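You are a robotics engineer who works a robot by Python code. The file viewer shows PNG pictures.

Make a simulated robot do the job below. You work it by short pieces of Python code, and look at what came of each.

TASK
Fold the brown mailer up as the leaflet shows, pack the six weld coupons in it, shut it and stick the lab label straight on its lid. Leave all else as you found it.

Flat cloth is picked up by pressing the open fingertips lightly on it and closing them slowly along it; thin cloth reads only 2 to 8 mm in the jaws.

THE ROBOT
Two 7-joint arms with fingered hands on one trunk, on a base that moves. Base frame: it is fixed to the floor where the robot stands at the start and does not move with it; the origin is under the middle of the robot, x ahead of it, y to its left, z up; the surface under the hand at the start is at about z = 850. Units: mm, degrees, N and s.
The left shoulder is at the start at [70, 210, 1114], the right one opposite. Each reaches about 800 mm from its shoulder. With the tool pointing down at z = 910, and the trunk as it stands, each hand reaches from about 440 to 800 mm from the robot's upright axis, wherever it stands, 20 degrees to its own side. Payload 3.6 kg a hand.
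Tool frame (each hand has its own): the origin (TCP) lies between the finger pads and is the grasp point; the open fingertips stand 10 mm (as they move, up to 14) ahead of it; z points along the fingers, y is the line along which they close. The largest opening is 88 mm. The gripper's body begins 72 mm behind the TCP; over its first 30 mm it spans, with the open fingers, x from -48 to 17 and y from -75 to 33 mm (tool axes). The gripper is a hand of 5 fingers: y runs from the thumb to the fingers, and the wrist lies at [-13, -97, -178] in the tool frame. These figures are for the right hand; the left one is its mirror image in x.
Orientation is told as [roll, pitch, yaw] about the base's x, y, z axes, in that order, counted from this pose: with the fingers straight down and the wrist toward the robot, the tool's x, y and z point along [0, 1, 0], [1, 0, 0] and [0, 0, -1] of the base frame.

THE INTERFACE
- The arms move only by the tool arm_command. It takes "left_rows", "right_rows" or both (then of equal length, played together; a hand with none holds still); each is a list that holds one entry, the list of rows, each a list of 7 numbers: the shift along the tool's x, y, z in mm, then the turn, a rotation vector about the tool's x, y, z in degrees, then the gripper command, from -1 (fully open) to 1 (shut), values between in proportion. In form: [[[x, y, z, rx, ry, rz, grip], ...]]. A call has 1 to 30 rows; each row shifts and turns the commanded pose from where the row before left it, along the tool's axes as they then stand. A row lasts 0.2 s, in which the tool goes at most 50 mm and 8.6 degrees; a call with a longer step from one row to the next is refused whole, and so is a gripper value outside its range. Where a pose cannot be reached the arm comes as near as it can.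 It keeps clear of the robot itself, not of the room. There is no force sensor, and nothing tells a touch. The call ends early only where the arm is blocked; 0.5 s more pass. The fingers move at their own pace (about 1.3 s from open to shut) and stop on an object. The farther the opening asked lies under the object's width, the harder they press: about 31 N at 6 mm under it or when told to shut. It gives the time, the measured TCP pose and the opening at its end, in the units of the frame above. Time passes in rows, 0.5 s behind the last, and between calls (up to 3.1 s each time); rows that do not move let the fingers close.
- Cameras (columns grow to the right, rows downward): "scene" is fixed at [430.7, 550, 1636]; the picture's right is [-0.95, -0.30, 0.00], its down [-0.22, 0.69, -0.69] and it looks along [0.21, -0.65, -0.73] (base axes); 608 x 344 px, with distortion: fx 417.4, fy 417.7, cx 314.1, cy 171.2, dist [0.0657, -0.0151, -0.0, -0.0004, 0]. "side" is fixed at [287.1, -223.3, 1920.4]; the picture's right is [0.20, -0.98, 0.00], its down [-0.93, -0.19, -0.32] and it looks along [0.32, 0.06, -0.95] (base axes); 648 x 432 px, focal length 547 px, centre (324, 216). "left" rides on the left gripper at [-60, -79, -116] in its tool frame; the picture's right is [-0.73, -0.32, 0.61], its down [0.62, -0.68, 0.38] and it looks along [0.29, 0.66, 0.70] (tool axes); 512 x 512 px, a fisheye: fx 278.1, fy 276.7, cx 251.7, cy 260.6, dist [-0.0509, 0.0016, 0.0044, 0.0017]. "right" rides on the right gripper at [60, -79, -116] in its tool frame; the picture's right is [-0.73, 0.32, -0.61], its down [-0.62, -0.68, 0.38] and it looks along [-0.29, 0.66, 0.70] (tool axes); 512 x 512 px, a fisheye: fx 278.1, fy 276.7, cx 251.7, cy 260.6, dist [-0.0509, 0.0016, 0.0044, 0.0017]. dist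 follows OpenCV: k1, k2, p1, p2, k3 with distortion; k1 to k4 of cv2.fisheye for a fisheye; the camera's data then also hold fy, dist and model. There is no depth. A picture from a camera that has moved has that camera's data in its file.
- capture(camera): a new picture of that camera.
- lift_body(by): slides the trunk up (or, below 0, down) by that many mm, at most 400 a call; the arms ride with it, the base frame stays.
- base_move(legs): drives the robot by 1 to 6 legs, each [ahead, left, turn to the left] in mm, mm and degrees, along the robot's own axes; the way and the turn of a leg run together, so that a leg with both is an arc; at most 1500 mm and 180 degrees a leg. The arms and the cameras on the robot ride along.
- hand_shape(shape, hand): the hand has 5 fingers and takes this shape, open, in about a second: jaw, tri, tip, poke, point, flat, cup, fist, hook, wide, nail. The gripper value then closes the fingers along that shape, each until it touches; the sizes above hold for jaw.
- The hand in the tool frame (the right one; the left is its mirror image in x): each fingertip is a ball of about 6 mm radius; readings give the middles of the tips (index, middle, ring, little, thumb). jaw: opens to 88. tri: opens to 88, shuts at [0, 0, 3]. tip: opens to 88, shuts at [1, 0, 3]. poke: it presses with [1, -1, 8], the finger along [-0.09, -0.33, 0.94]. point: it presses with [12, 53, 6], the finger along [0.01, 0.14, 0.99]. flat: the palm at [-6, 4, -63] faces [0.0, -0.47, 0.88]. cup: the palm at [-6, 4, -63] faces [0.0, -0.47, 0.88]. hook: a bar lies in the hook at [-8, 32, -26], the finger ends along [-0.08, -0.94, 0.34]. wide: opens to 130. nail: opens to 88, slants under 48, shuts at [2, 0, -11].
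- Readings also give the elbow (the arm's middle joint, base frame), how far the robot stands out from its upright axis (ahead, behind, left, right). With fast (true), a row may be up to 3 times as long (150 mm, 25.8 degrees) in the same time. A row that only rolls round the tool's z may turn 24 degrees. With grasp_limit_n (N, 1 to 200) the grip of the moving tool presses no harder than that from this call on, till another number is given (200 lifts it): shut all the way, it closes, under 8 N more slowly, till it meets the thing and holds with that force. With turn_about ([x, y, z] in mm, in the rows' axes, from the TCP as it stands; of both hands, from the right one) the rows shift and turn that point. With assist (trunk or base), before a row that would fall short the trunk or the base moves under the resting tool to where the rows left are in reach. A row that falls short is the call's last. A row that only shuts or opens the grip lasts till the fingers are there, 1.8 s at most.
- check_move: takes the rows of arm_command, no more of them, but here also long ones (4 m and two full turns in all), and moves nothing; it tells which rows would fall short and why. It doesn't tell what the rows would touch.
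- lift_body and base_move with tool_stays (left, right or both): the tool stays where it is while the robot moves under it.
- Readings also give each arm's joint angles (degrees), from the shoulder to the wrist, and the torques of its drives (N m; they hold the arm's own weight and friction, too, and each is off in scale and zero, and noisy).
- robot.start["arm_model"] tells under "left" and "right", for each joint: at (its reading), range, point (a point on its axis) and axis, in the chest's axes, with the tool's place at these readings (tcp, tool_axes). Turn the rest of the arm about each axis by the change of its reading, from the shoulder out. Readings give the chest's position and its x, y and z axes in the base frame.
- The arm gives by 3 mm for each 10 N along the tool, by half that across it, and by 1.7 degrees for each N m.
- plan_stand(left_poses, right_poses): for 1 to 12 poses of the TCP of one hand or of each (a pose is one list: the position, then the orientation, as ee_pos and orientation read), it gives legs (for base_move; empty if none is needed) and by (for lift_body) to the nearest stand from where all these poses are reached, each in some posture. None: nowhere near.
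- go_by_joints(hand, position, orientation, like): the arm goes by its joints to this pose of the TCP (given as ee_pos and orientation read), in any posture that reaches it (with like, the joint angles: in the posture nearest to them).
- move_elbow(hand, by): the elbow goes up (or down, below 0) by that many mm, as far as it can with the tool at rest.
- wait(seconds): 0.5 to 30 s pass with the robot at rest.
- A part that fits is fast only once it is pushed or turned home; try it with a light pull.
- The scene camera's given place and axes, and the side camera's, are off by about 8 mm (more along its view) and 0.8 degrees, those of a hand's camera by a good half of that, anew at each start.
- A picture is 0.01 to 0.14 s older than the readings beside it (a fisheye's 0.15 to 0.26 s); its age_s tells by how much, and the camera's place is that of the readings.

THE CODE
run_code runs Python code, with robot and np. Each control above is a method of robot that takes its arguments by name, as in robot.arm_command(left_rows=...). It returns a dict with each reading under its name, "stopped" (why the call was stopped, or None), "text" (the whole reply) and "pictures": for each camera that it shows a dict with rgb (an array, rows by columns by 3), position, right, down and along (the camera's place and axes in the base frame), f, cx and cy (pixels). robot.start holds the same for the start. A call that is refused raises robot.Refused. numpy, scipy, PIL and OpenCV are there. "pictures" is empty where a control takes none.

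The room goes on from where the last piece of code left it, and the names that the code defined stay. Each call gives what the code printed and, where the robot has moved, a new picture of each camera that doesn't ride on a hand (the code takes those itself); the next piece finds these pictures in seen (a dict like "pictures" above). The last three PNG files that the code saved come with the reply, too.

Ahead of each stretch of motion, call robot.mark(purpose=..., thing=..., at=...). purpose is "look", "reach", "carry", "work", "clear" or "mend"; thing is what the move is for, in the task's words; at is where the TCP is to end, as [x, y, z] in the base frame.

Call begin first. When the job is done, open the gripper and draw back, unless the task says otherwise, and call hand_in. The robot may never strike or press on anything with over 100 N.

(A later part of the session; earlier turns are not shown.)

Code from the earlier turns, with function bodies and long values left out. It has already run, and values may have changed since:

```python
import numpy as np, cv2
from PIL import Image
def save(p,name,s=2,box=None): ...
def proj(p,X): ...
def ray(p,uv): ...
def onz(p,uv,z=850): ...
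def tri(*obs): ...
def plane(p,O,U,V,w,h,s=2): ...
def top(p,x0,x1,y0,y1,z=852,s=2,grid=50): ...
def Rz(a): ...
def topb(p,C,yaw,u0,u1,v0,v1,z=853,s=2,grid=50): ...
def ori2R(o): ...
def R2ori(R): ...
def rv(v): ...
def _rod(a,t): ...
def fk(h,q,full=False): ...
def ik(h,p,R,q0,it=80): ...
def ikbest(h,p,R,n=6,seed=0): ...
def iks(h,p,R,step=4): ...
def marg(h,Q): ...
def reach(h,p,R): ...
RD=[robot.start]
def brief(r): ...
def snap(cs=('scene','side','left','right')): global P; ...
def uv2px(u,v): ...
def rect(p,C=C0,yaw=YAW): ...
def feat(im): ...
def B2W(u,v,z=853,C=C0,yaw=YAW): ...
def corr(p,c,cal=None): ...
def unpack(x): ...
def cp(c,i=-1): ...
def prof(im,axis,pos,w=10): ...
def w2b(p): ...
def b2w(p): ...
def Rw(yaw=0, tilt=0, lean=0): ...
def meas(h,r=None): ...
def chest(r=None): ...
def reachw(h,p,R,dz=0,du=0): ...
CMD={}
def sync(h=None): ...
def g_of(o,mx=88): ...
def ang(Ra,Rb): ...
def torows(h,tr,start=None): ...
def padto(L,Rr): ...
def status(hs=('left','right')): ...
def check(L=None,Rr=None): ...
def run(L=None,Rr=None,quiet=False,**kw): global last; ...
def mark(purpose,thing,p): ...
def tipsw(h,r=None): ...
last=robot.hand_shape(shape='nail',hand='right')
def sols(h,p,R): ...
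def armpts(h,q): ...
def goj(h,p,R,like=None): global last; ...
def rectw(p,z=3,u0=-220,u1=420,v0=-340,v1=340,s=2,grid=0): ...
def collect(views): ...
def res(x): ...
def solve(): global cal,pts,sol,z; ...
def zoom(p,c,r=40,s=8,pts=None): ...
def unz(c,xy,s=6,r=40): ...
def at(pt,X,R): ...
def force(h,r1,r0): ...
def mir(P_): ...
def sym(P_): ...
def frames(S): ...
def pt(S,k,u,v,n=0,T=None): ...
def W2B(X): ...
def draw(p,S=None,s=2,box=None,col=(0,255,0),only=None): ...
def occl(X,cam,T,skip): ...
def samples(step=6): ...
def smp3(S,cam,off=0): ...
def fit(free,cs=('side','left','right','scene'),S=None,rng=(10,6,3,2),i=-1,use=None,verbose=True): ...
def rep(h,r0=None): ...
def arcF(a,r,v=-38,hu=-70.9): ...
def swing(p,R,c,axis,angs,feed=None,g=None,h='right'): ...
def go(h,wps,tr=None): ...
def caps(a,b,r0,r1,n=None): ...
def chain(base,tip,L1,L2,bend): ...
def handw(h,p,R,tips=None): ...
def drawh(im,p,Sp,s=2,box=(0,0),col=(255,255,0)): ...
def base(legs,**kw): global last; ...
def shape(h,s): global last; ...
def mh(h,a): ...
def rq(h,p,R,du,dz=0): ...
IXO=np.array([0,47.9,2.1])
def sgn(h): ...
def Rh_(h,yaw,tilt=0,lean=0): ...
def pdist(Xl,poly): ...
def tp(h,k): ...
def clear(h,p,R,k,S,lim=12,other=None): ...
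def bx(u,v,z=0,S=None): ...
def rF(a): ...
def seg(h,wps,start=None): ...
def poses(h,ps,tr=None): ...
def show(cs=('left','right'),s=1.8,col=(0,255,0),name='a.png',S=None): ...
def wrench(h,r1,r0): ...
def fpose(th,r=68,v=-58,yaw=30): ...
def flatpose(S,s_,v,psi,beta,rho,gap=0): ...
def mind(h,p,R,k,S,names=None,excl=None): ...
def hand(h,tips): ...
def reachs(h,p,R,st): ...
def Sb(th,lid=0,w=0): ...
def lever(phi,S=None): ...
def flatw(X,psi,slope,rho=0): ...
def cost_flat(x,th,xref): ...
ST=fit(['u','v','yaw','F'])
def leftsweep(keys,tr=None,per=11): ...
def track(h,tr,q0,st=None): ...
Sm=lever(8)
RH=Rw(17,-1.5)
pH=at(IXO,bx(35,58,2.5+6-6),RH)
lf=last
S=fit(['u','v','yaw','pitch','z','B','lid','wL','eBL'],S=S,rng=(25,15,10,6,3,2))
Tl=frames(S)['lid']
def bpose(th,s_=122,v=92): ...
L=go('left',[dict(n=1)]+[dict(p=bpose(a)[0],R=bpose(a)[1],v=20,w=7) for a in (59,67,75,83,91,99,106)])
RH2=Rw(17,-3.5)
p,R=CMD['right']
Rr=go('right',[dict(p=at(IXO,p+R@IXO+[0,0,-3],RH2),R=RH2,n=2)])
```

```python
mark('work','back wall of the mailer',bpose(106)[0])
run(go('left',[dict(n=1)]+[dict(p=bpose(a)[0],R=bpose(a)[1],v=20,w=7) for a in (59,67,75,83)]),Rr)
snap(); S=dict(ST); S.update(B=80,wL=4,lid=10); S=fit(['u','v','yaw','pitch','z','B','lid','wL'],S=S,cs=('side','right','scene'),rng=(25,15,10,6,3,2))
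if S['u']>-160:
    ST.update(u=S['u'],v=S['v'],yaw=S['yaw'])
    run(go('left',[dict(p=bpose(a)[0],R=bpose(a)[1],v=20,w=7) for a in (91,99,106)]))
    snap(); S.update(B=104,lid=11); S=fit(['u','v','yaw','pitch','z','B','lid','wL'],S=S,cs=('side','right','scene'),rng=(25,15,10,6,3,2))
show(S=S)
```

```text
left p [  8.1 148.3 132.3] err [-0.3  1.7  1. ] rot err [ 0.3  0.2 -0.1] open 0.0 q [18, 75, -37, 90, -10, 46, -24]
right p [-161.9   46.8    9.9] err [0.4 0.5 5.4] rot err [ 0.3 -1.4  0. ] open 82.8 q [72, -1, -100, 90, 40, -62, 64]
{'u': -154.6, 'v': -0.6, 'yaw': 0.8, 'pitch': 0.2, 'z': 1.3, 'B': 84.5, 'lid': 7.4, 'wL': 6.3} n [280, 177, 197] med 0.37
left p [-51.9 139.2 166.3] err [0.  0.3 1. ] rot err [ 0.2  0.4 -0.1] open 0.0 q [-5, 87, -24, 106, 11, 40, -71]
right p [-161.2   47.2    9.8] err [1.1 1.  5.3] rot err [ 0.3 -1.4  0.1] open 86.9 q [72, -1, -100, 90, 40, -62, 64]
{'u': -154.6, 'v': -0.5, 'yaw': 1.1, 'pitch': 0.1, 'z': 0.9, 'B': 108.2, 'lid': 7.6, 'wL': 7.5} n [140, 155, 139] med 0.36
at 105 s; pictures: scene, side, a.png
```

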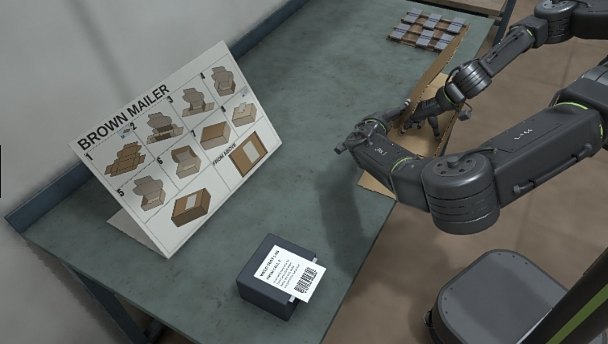

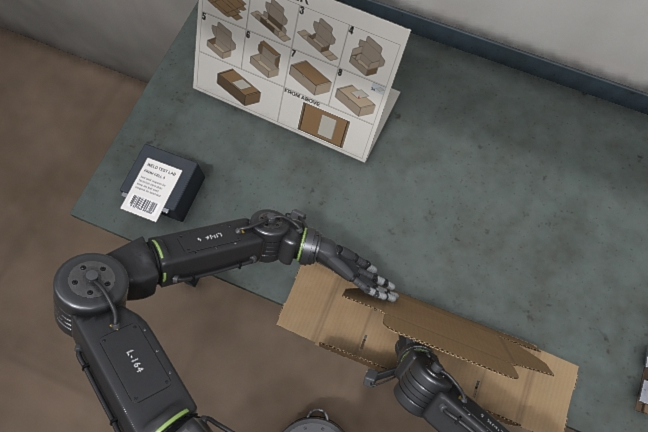

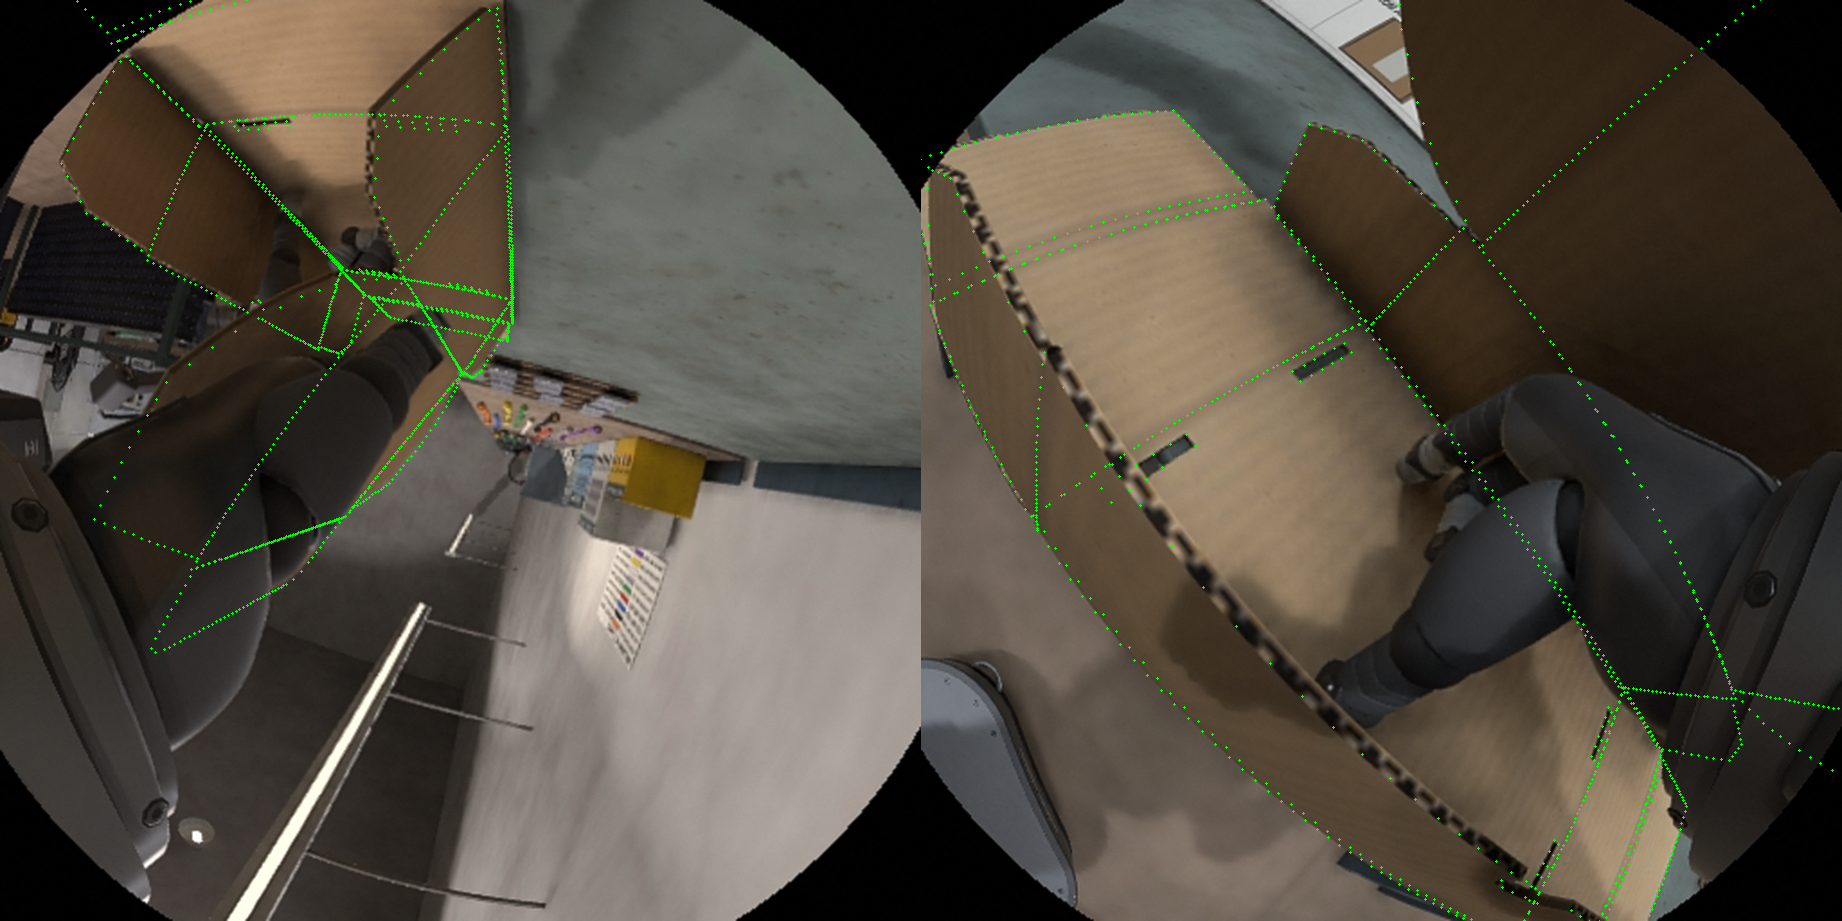

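```python
ST.update(u=S['u'],v=S['v'],yaw=S['yaw'])
def bpose(th,s_=122,v=92):
    psi=np.interp(th,[51,75,95,134],[0,-8,-14,-15]); beta=np.interp(th,[51,75,95,134],[10,14,18,24]); rho=np.interp(th,[51,75,95,134],[-12,0,8,12])
    return flatpose(Sb(th,np.interp(th,[51,108,134],[8.3,8,8])),s_,v,psi,beta,rho,gap=-1.5)
mark('work','back wall of the mailer',bpose(53)[0])
run(go('left',[dict(p=bpose(a)[0],R=bpose(a)[1],v=30,w=8) for a in (97,88,79,70,61,53)]))
snap(); S.update(B=66,lid=-1,wL=0); S=fit(['u','v','yaw','B','lid','wL','F'],S=S,cs=('side','right','scene'),rng=(25,15,10,6,3,2)); show(S=S)
RSt=Rw(90,0,-50); S2=dict(ST); S2.update(u=-140,yaw=0)
pSt=at(IXO,bx(-78-6.5,103,11,S2),RSt)
for b in (66,120,134): S2.update(B=b,lid=9); print(b,clear('right',pSt,RSt,'nail88',S2,lim=20))
print(reachw('right',pSt,RSt),reachw('right',pSt+[-35,0,0],RSt))
```

```text
left p [ 42.1 156.5  50.7] err [-0.2  0.7 -0.1] rot err [ 0.1  0.2 -0.4] open 0.0 q [34, 63, -50, 67, -16, 55, 21]
right p [-161.    46.9   10. ] err [1.3 0.6 5.5] rot err [ 0.3 -1.4  0.1] open 81.2 q [72, -1, -100, 90, 40, -62, 64]
{'u': -154.7, 'v': -0.6, 'yaw': 1.0, 'B': 65.2, 'lid': 1.0, 'wL': 5.6, 'F': 90.3} n [287, 202, 210] med 0.36
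66 {'floor': (4, (0, -50, 1)), 'F': (-1, (0, -50, 1)), 'eFL': (8, (0, 47, 2)), 'sL': (13, (0, 47, 2))}
120 {'floor': (4, (0, -50, 1)), 'F': (-1, (0, -50, 1)), 'eFL': (8, (0, 47, 2)), 'sL': (13, (0, 47, 2))}
134 {'floor': (4, (0, -50, 1)), 'F': (-1, (0, -50, 1)), 'eFL': (8, (0, 47, 2)), 'sL': (13, (0, 47, 2))}
(31, array([  70.,   12., -114.,  112.,   -2.,  -39.,   15.])) (25, array([  71.,   12., -118.,  119.,   -6.,  -45.,   20.]))
at 108 s; pictures: scene, side, a.png
```

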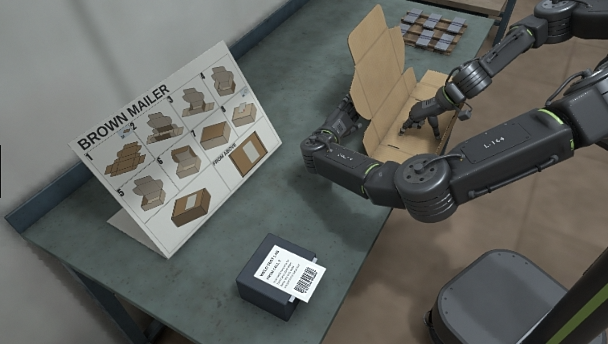

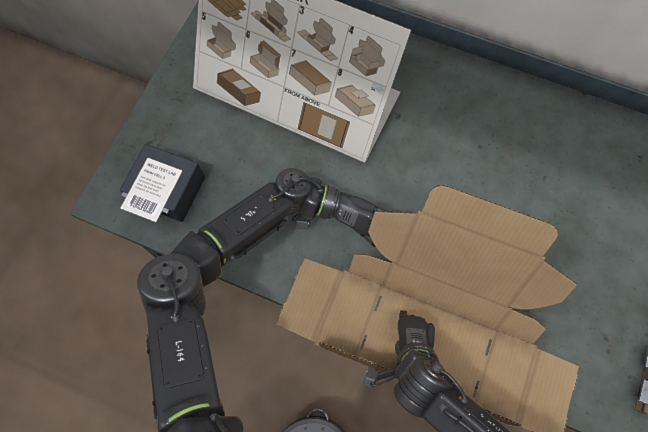

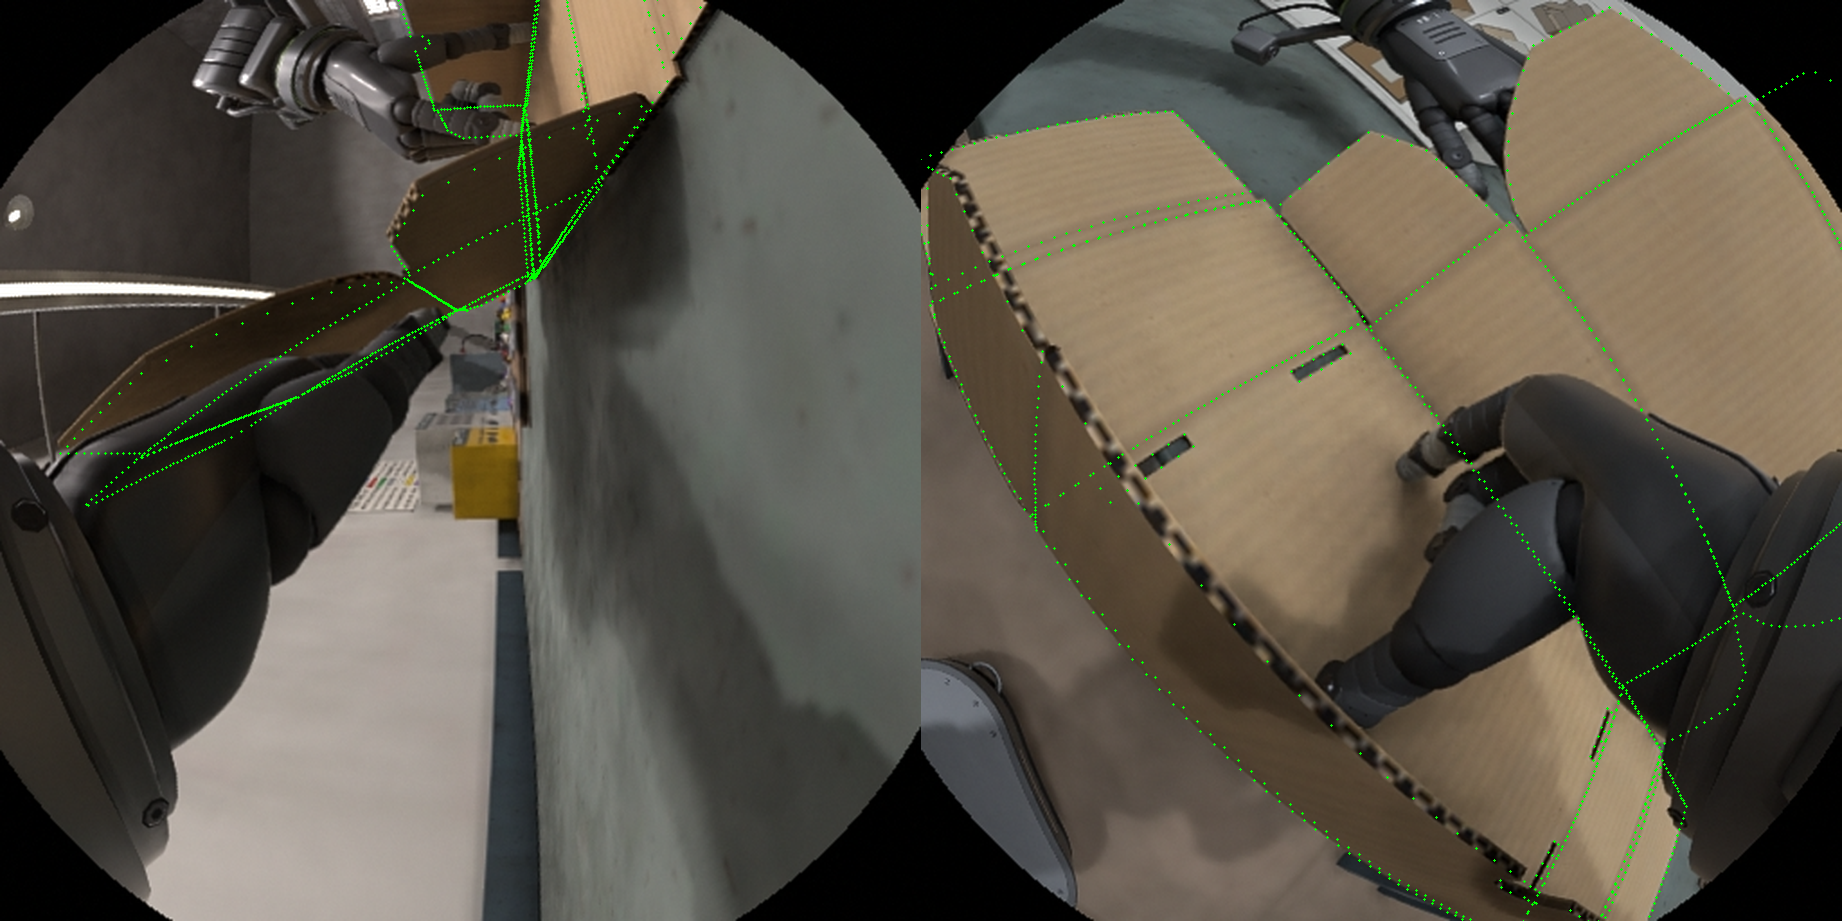

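```python
Sold=dict(ST); Sold.update(B=65,lid=1,wL=5.6); ST.update(u=-141,yaw=0.3,B=65,lid=1,wL=5.6)
def bpose(th,s_=102,v=88,gap=-1.5):
    psi=np.interp(th,[55,75,95,134],[-6,-11,-16,-15]); beta=np.interp(th,[55,75,95,134],[8,16,22,26]); rho=np.interp(th,[55,75,95,134],[-20,0,10,14])
    return flatpose(Sb(th,np.interp(th,[66,108,134],[1,5,5])),s_,v,psi,beta,rho,gap=gap)
for a in (60,70,85,100,120,132): print(a,clear('left',*bpose(a),'flat',Sb(max(a,65),np.interp(a,[66,108],[1,5]),6),lim=10),reachw('left',*bpose(a))[0])
pSt=at(IXO,bx(-78-6.5,104,21),RSt)
p,R=CMD['right']
Rr=go('right',[dict(p=p+[0,0,30],n=2),dict(p=p+[-15,0,98],R=Rw(30,0),n=2),dict(p=[-250,55,112],R=Rw(70,0,-20),n=6),dict(p=pSt+[-32,0,40],R=RSt,n=4),dict(p=pSt+[-24,0,0],n=2),dict(p=pSt,n=4)])
print([clear('right',x[0],x[1],'nail88',Sold,lim=8) for x in Rr[1:-3]])
L=go('left',[dict(p=bpose(60)[0],R=bpose(60)[1],n=5)])
check(L+go('left',[dict(p=bpose(a)[0],R=bpose(a)[1],v=30,w=8) for a in range(70,135,8)],L)[len(L):],Rr)
```

```text
60 {'B': (6, (-9, 79, -25)), 'lid': (0, (-7, 76, -33)), 'eBL': (0, (-33, 47, -40)), 'wL': (-3, (-7, 75, -37))} 25
70 {'B': (4, (-9, 80, -21)), 'lid': (-4, (-8, 77, -29)), 'eBL': (5, (-33, 48, -40)), 'wL': (-6, (-7, 75, -37))} 26
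85 {'B': (7, (-8, 77, -29)), 'lid': (-1, (8, 90, -17)), 'eBL': (9, (-7, 76, -33)), 'wL': (-2, (-7, 75, -37))} 28
100 {'B': (9, (-7, 76, -33)), 'lid': (-1, (8, 89, -17)), 'wL': (1, (-7, 75, -37))} 32
120 {'B': (9, (-7, 76, -33)), 'lid': (-1, (8, 90, -17)), 'wL': (2, (-7, 75, -37))} 38
132 {'B': (9, (-7, 75, -37)), 'lid': (-1, (8, 90, -16)), 'wL': (3, (-7, 75, -37))} 37
[{}, {'F': (7, (0, -49, 1))}, {}, {}, {}, {}, {}, {}, {}, {}, {}, {'F': (8, (0, 47, 2))}, {}, {}, {}, {}, {'F': (3, (0, 47, 2)), 'eFL': (8, (0, 47, 2))}]
every row is in reach
left fingertips at the last pose, as now bent (base frame): [[481.0, -306.0, 930.0], [461.0, -312.0, 930.0], [447.0, -305.0, 943.0], [436.0, -286.0, 962.0], [512.0, -273.0, 933.0]]
right fingertips at the last pose, as now bent (base frame): [[372.0, -279.0, 873.0], [335.0, -324.0, 905.0], [338.0, -327.0, 920.0], [340.0, -329.0, 931.0], [352.0, -375.0, 873.0]]
at 110 s; pictures: scene, side
```

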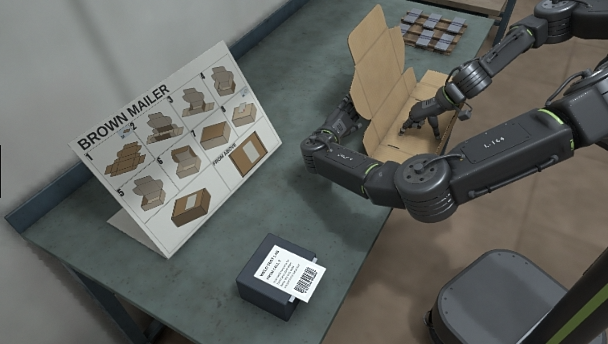

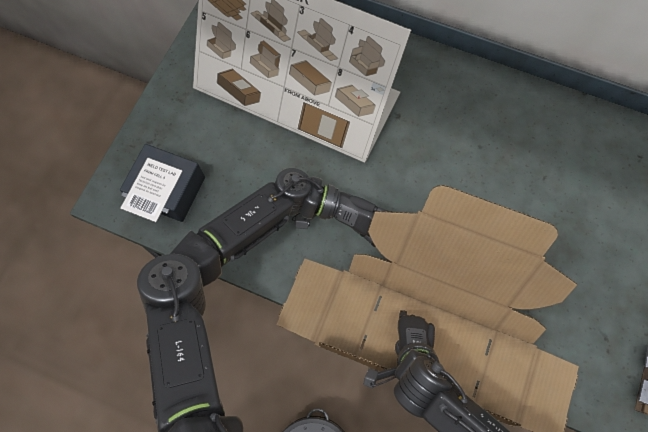

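```python
L=go('left',[dict(p=bpose(56)[0],R=bpose(56)[1],n=5)])
mark('reach','front wall of the mailer',pSt)
run(L,Rr)
snap(); S=fit(['u','v','yaw','B','lid','F'],cs=('side','right','scene'),rng=(15,10,6,3,2)); ST.update(u=S['u'],v=S['v'],yaw=S['yaw'])
mark('work','back wall of the mailer',bpose(131)[0])
run(go('left',[dict(p=bpose(a)[0],R=bpose(a)[1],v=25,w=8) for a in (65,74,83,92,101,110)]))
snap(); S.update(B=108,lid=5,F=93); S=fit(['u','v','yaw','z','pitch','B','lid','F'],S=S,cs=('side','right','scene','left'),rng=(25,15,10,6,3,2)); show(S=S)
```

```text
left p [ 37.7 154.9  33.8] err [0.1 0.8 1.2] rot err [-0.1  0.4 -0.1] open 0.0 q [42, 63, -58, 64, -26, 58, 39]
right p [-228.2   54.4   25. ] err [-0.5 -0.8  2.7] rot err [ 0.1  0.2 -0.1] open 88.0 q [73, 11, -115, 115, -1, -42, 18]
{'u': -144.1, 'v': -3.3, 'yaw': -0.4, 'B': 63.5, 'lid': 1.1, 'F': 93.3} n [305, 79, 226] med 0.36
left p [-32.1 124.2 147.2] err [-2.4  0.3  0.8] rot err [ 0.2  0.3 -0.2] open 0.0 q [12, 77, -32, 97, -12, 46, -51]
right p [-228.6   54.8   25.2] err [-0.9 -0.3  2.9] rot err [0.2 0.2 0. ] open 80.5 q [73, 11, -115, 115, -1, -42, 18]
{'u': -144.2, 'v': -2.3, 'yaw': 0.7, 'z': 1.8, 'pitch': -0.8, 'B': 110.3, 'lid': 2.3, 'F': 97.4} n [169, 53, 161, 170] med 0.49
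at 118 s; pictures: scene, side, a.png
```

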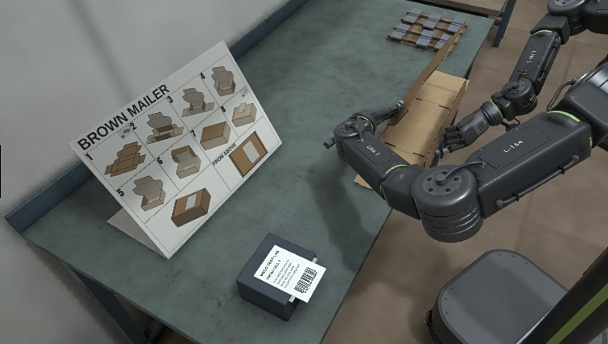

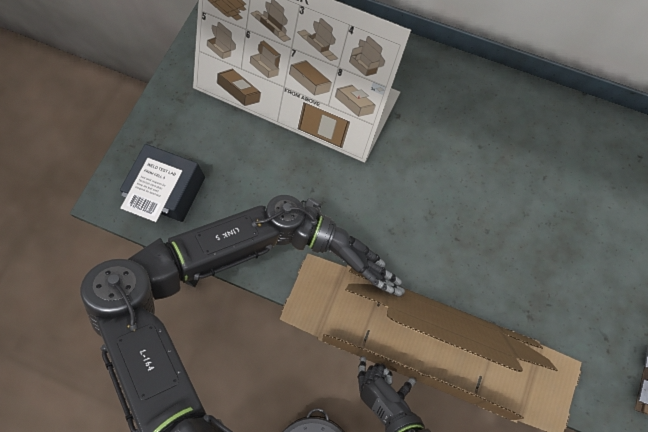

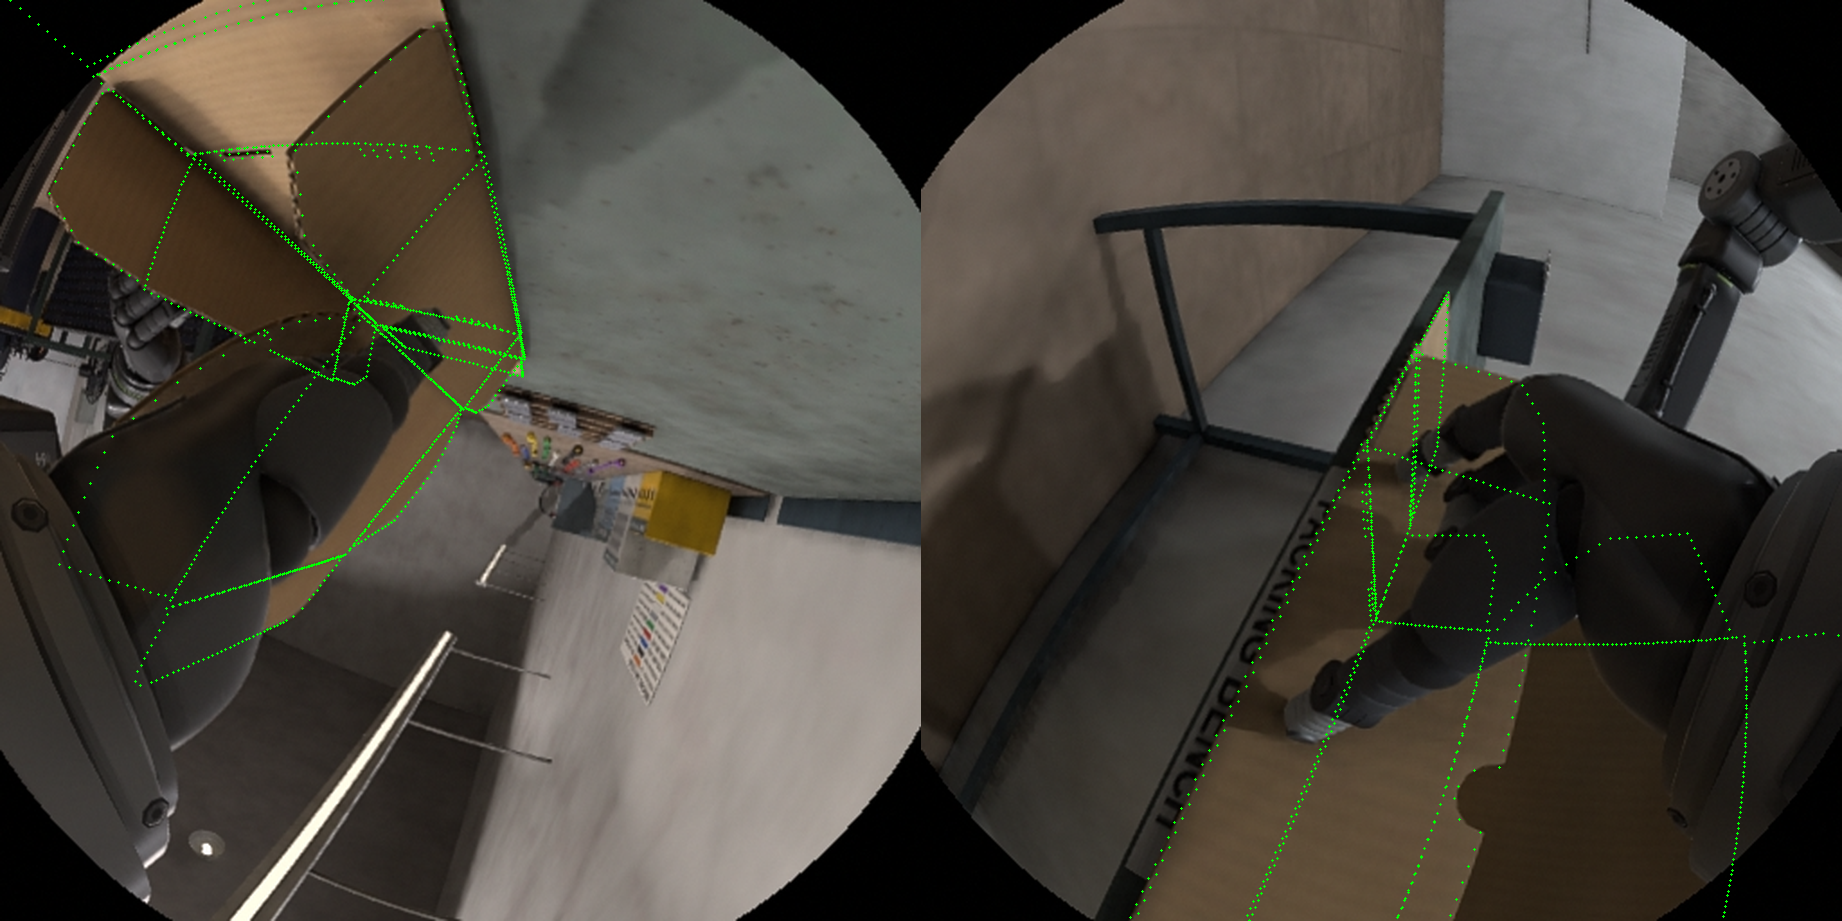

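```python
run(go('left',[dict(p=bpose(a)[0],R=bpose(a)[1],v=25,w=8) for a in (118,125,130,133)]),quiet=True)
snap(); S.update(B=132,lid=3); S=fit(['u','v','yaw','z','pitch','B','lid','F'],S=S,cs=('side','right','scene','left'),rng=(25,15,10,6,3,2)); show(S=S,name='b.png')
run(go('left',[dict(p=bpose(a)[0],R=bpose(a)[1],v=30,w=8.3) for a in (125,116,107,98,89,80,74)]))
snap(); S.update(B=86,lid=1,z=0,pitch=0); S=fit(['u','v','yaw','B','lid','F','wL','wR','tuck'],S=S,cs=('side','right','scene','left'),rng=(25,15,10,6,3,2)); show(S=S)
```

```text
{'u': -142.9, 'v': -2.6, 'yaw': 1.0, 'z': 1.8, 'pitch': -1.0, 'B': 133.0, 'lid': 3.4, 'F': 98.3} n [181, 42, 207, 166] med 0.4
left p [ 37.6 137.   80.9] err [-1.7 -0.7  0.7] rot err [ 0.1 -0.1 -0. ] open 0.0 q [34, 65, -48, 73, -22, 56, 2]
right p [-228.1   54.5   25.1] err [-0.5 -0.6  2.8] rot err [ 0.1  0.2 -0.1] open 81.8 q [73, 11, -115, 115, -1, -42, 18]
{'u': -143.9, 'v': -2.4, 'yaw': 0.9, 'B': 100.3, 'lid': -20.6, 'F': 98.0, 'wL': 72.7, 'wR': -3.1, 'tuck': -29.4} n [195, 55, 115, 60] med 0.39
at 128 s; pictures: scene, side, b.png, a.png
```

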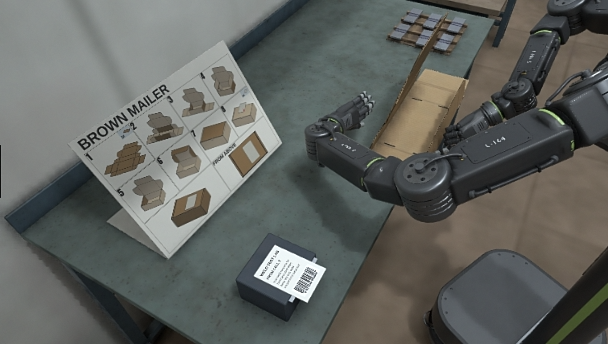

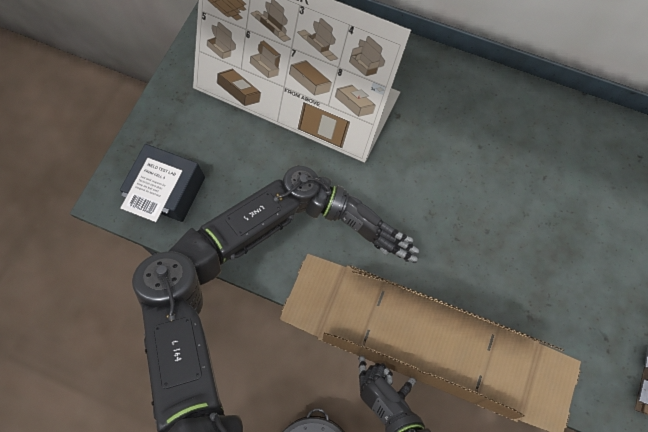

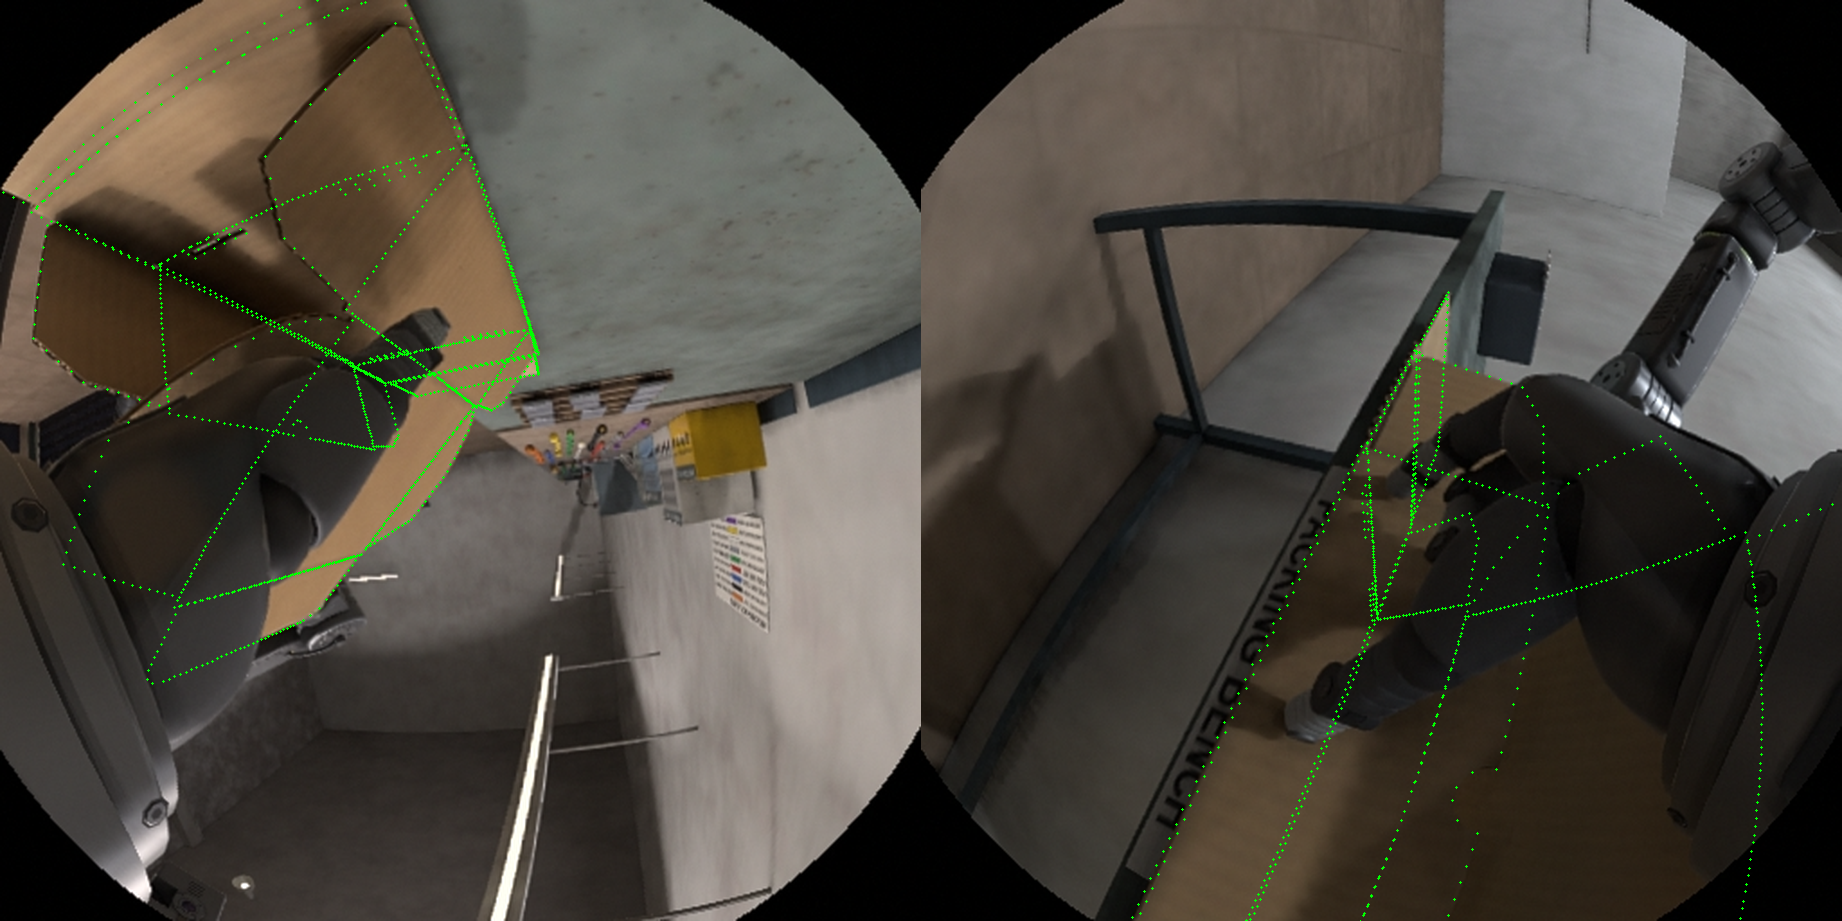

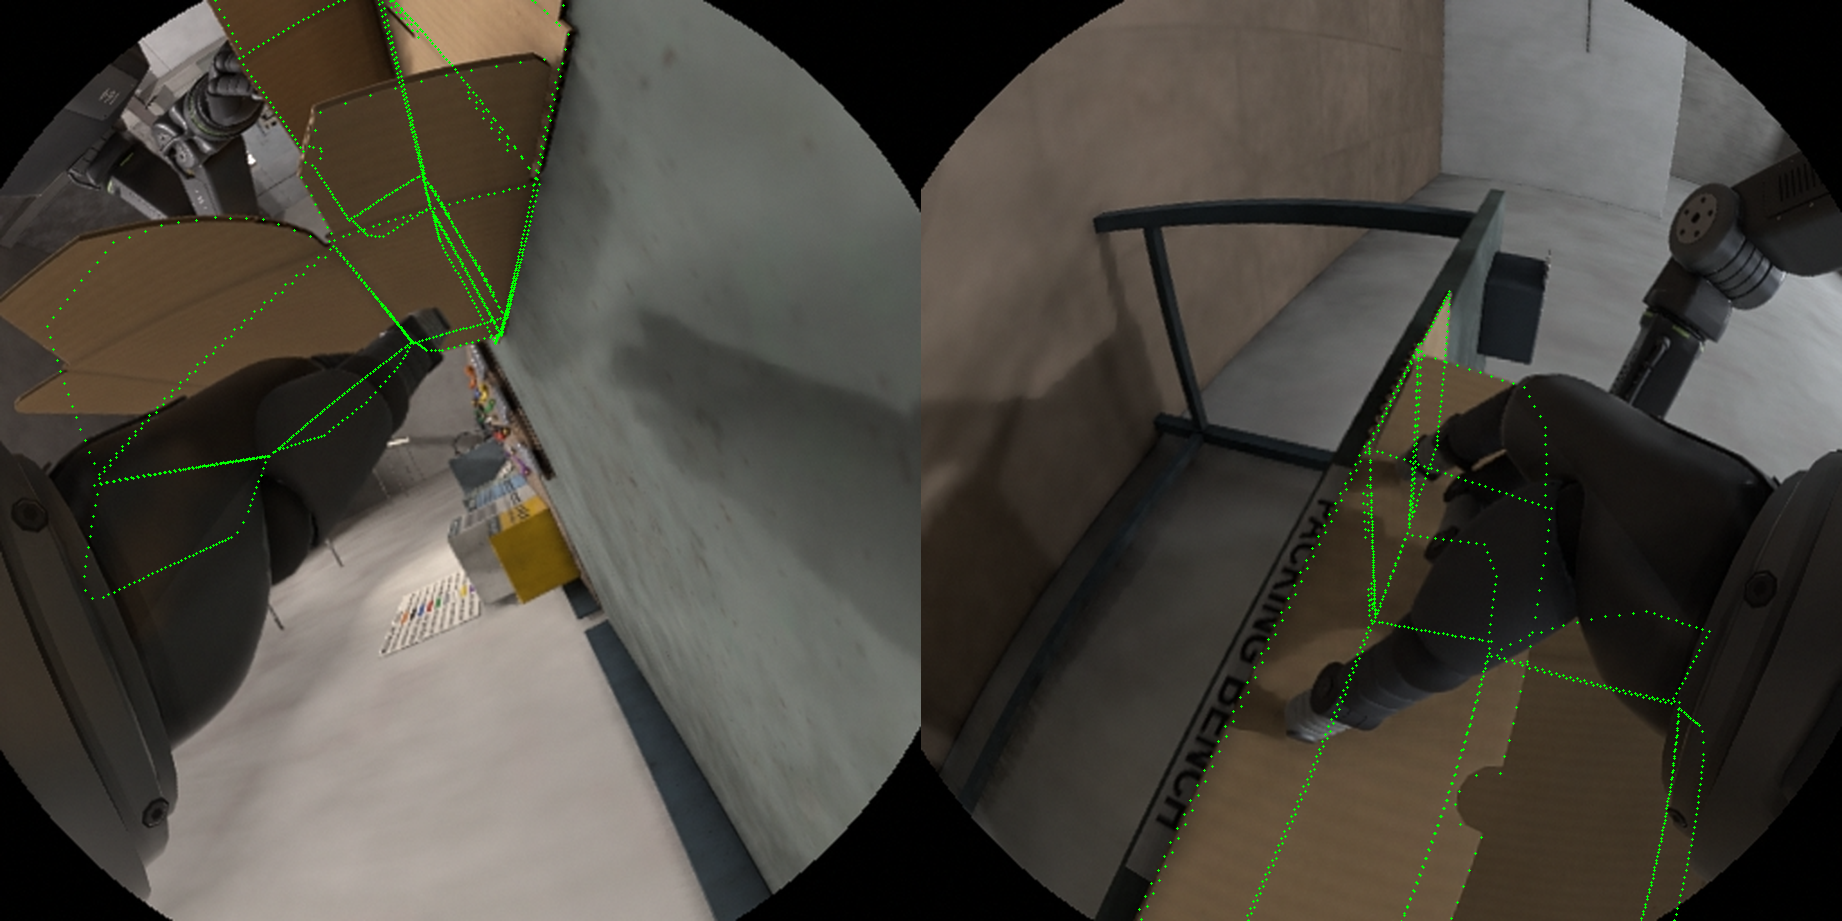

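```python
S.update(B=100,lid=1,wL=6,wR=0,tuck=0)
S=fit(['u','v','yaw','B','lid','F'],S=S,cs=('side','right','scene','left'),rng=(15,10,6,3,2))
S=fit(['B','lid','wL','wR','tuck','eBL','eFL'],S=S,cs=('side','right','scene','left'),rng=(5,3,2)); show(S=S)
Image.fromarray(np.hstack([draw(cp('scene'),S,s=5,box=(330,0,510,190)),draw(cp('side'),S,s=5,box=(380,242,600,432))])).save('b.png')
print([r['t'] for r in RD[-4:]])
```

```text
{'u': -143.8, 'v': -2.5, 'yaw': 0.8, 'B': 101.4, 'lid': 1.6, 'F': 97.9} n [254, 52, 146, 109] med 0.47
{'B': 100.9, 'lid': 1.8, 'wL': 7.3, 'wR': 1.3, 'tuck': 0.8, 'eBL': 0.2, 'eFL': -0.9} n [240, 56, 148, 110] med 0.44
[114.9, 118.3, 122.1, 127.6]
at 128 s; pictures: a.png, b.png
```

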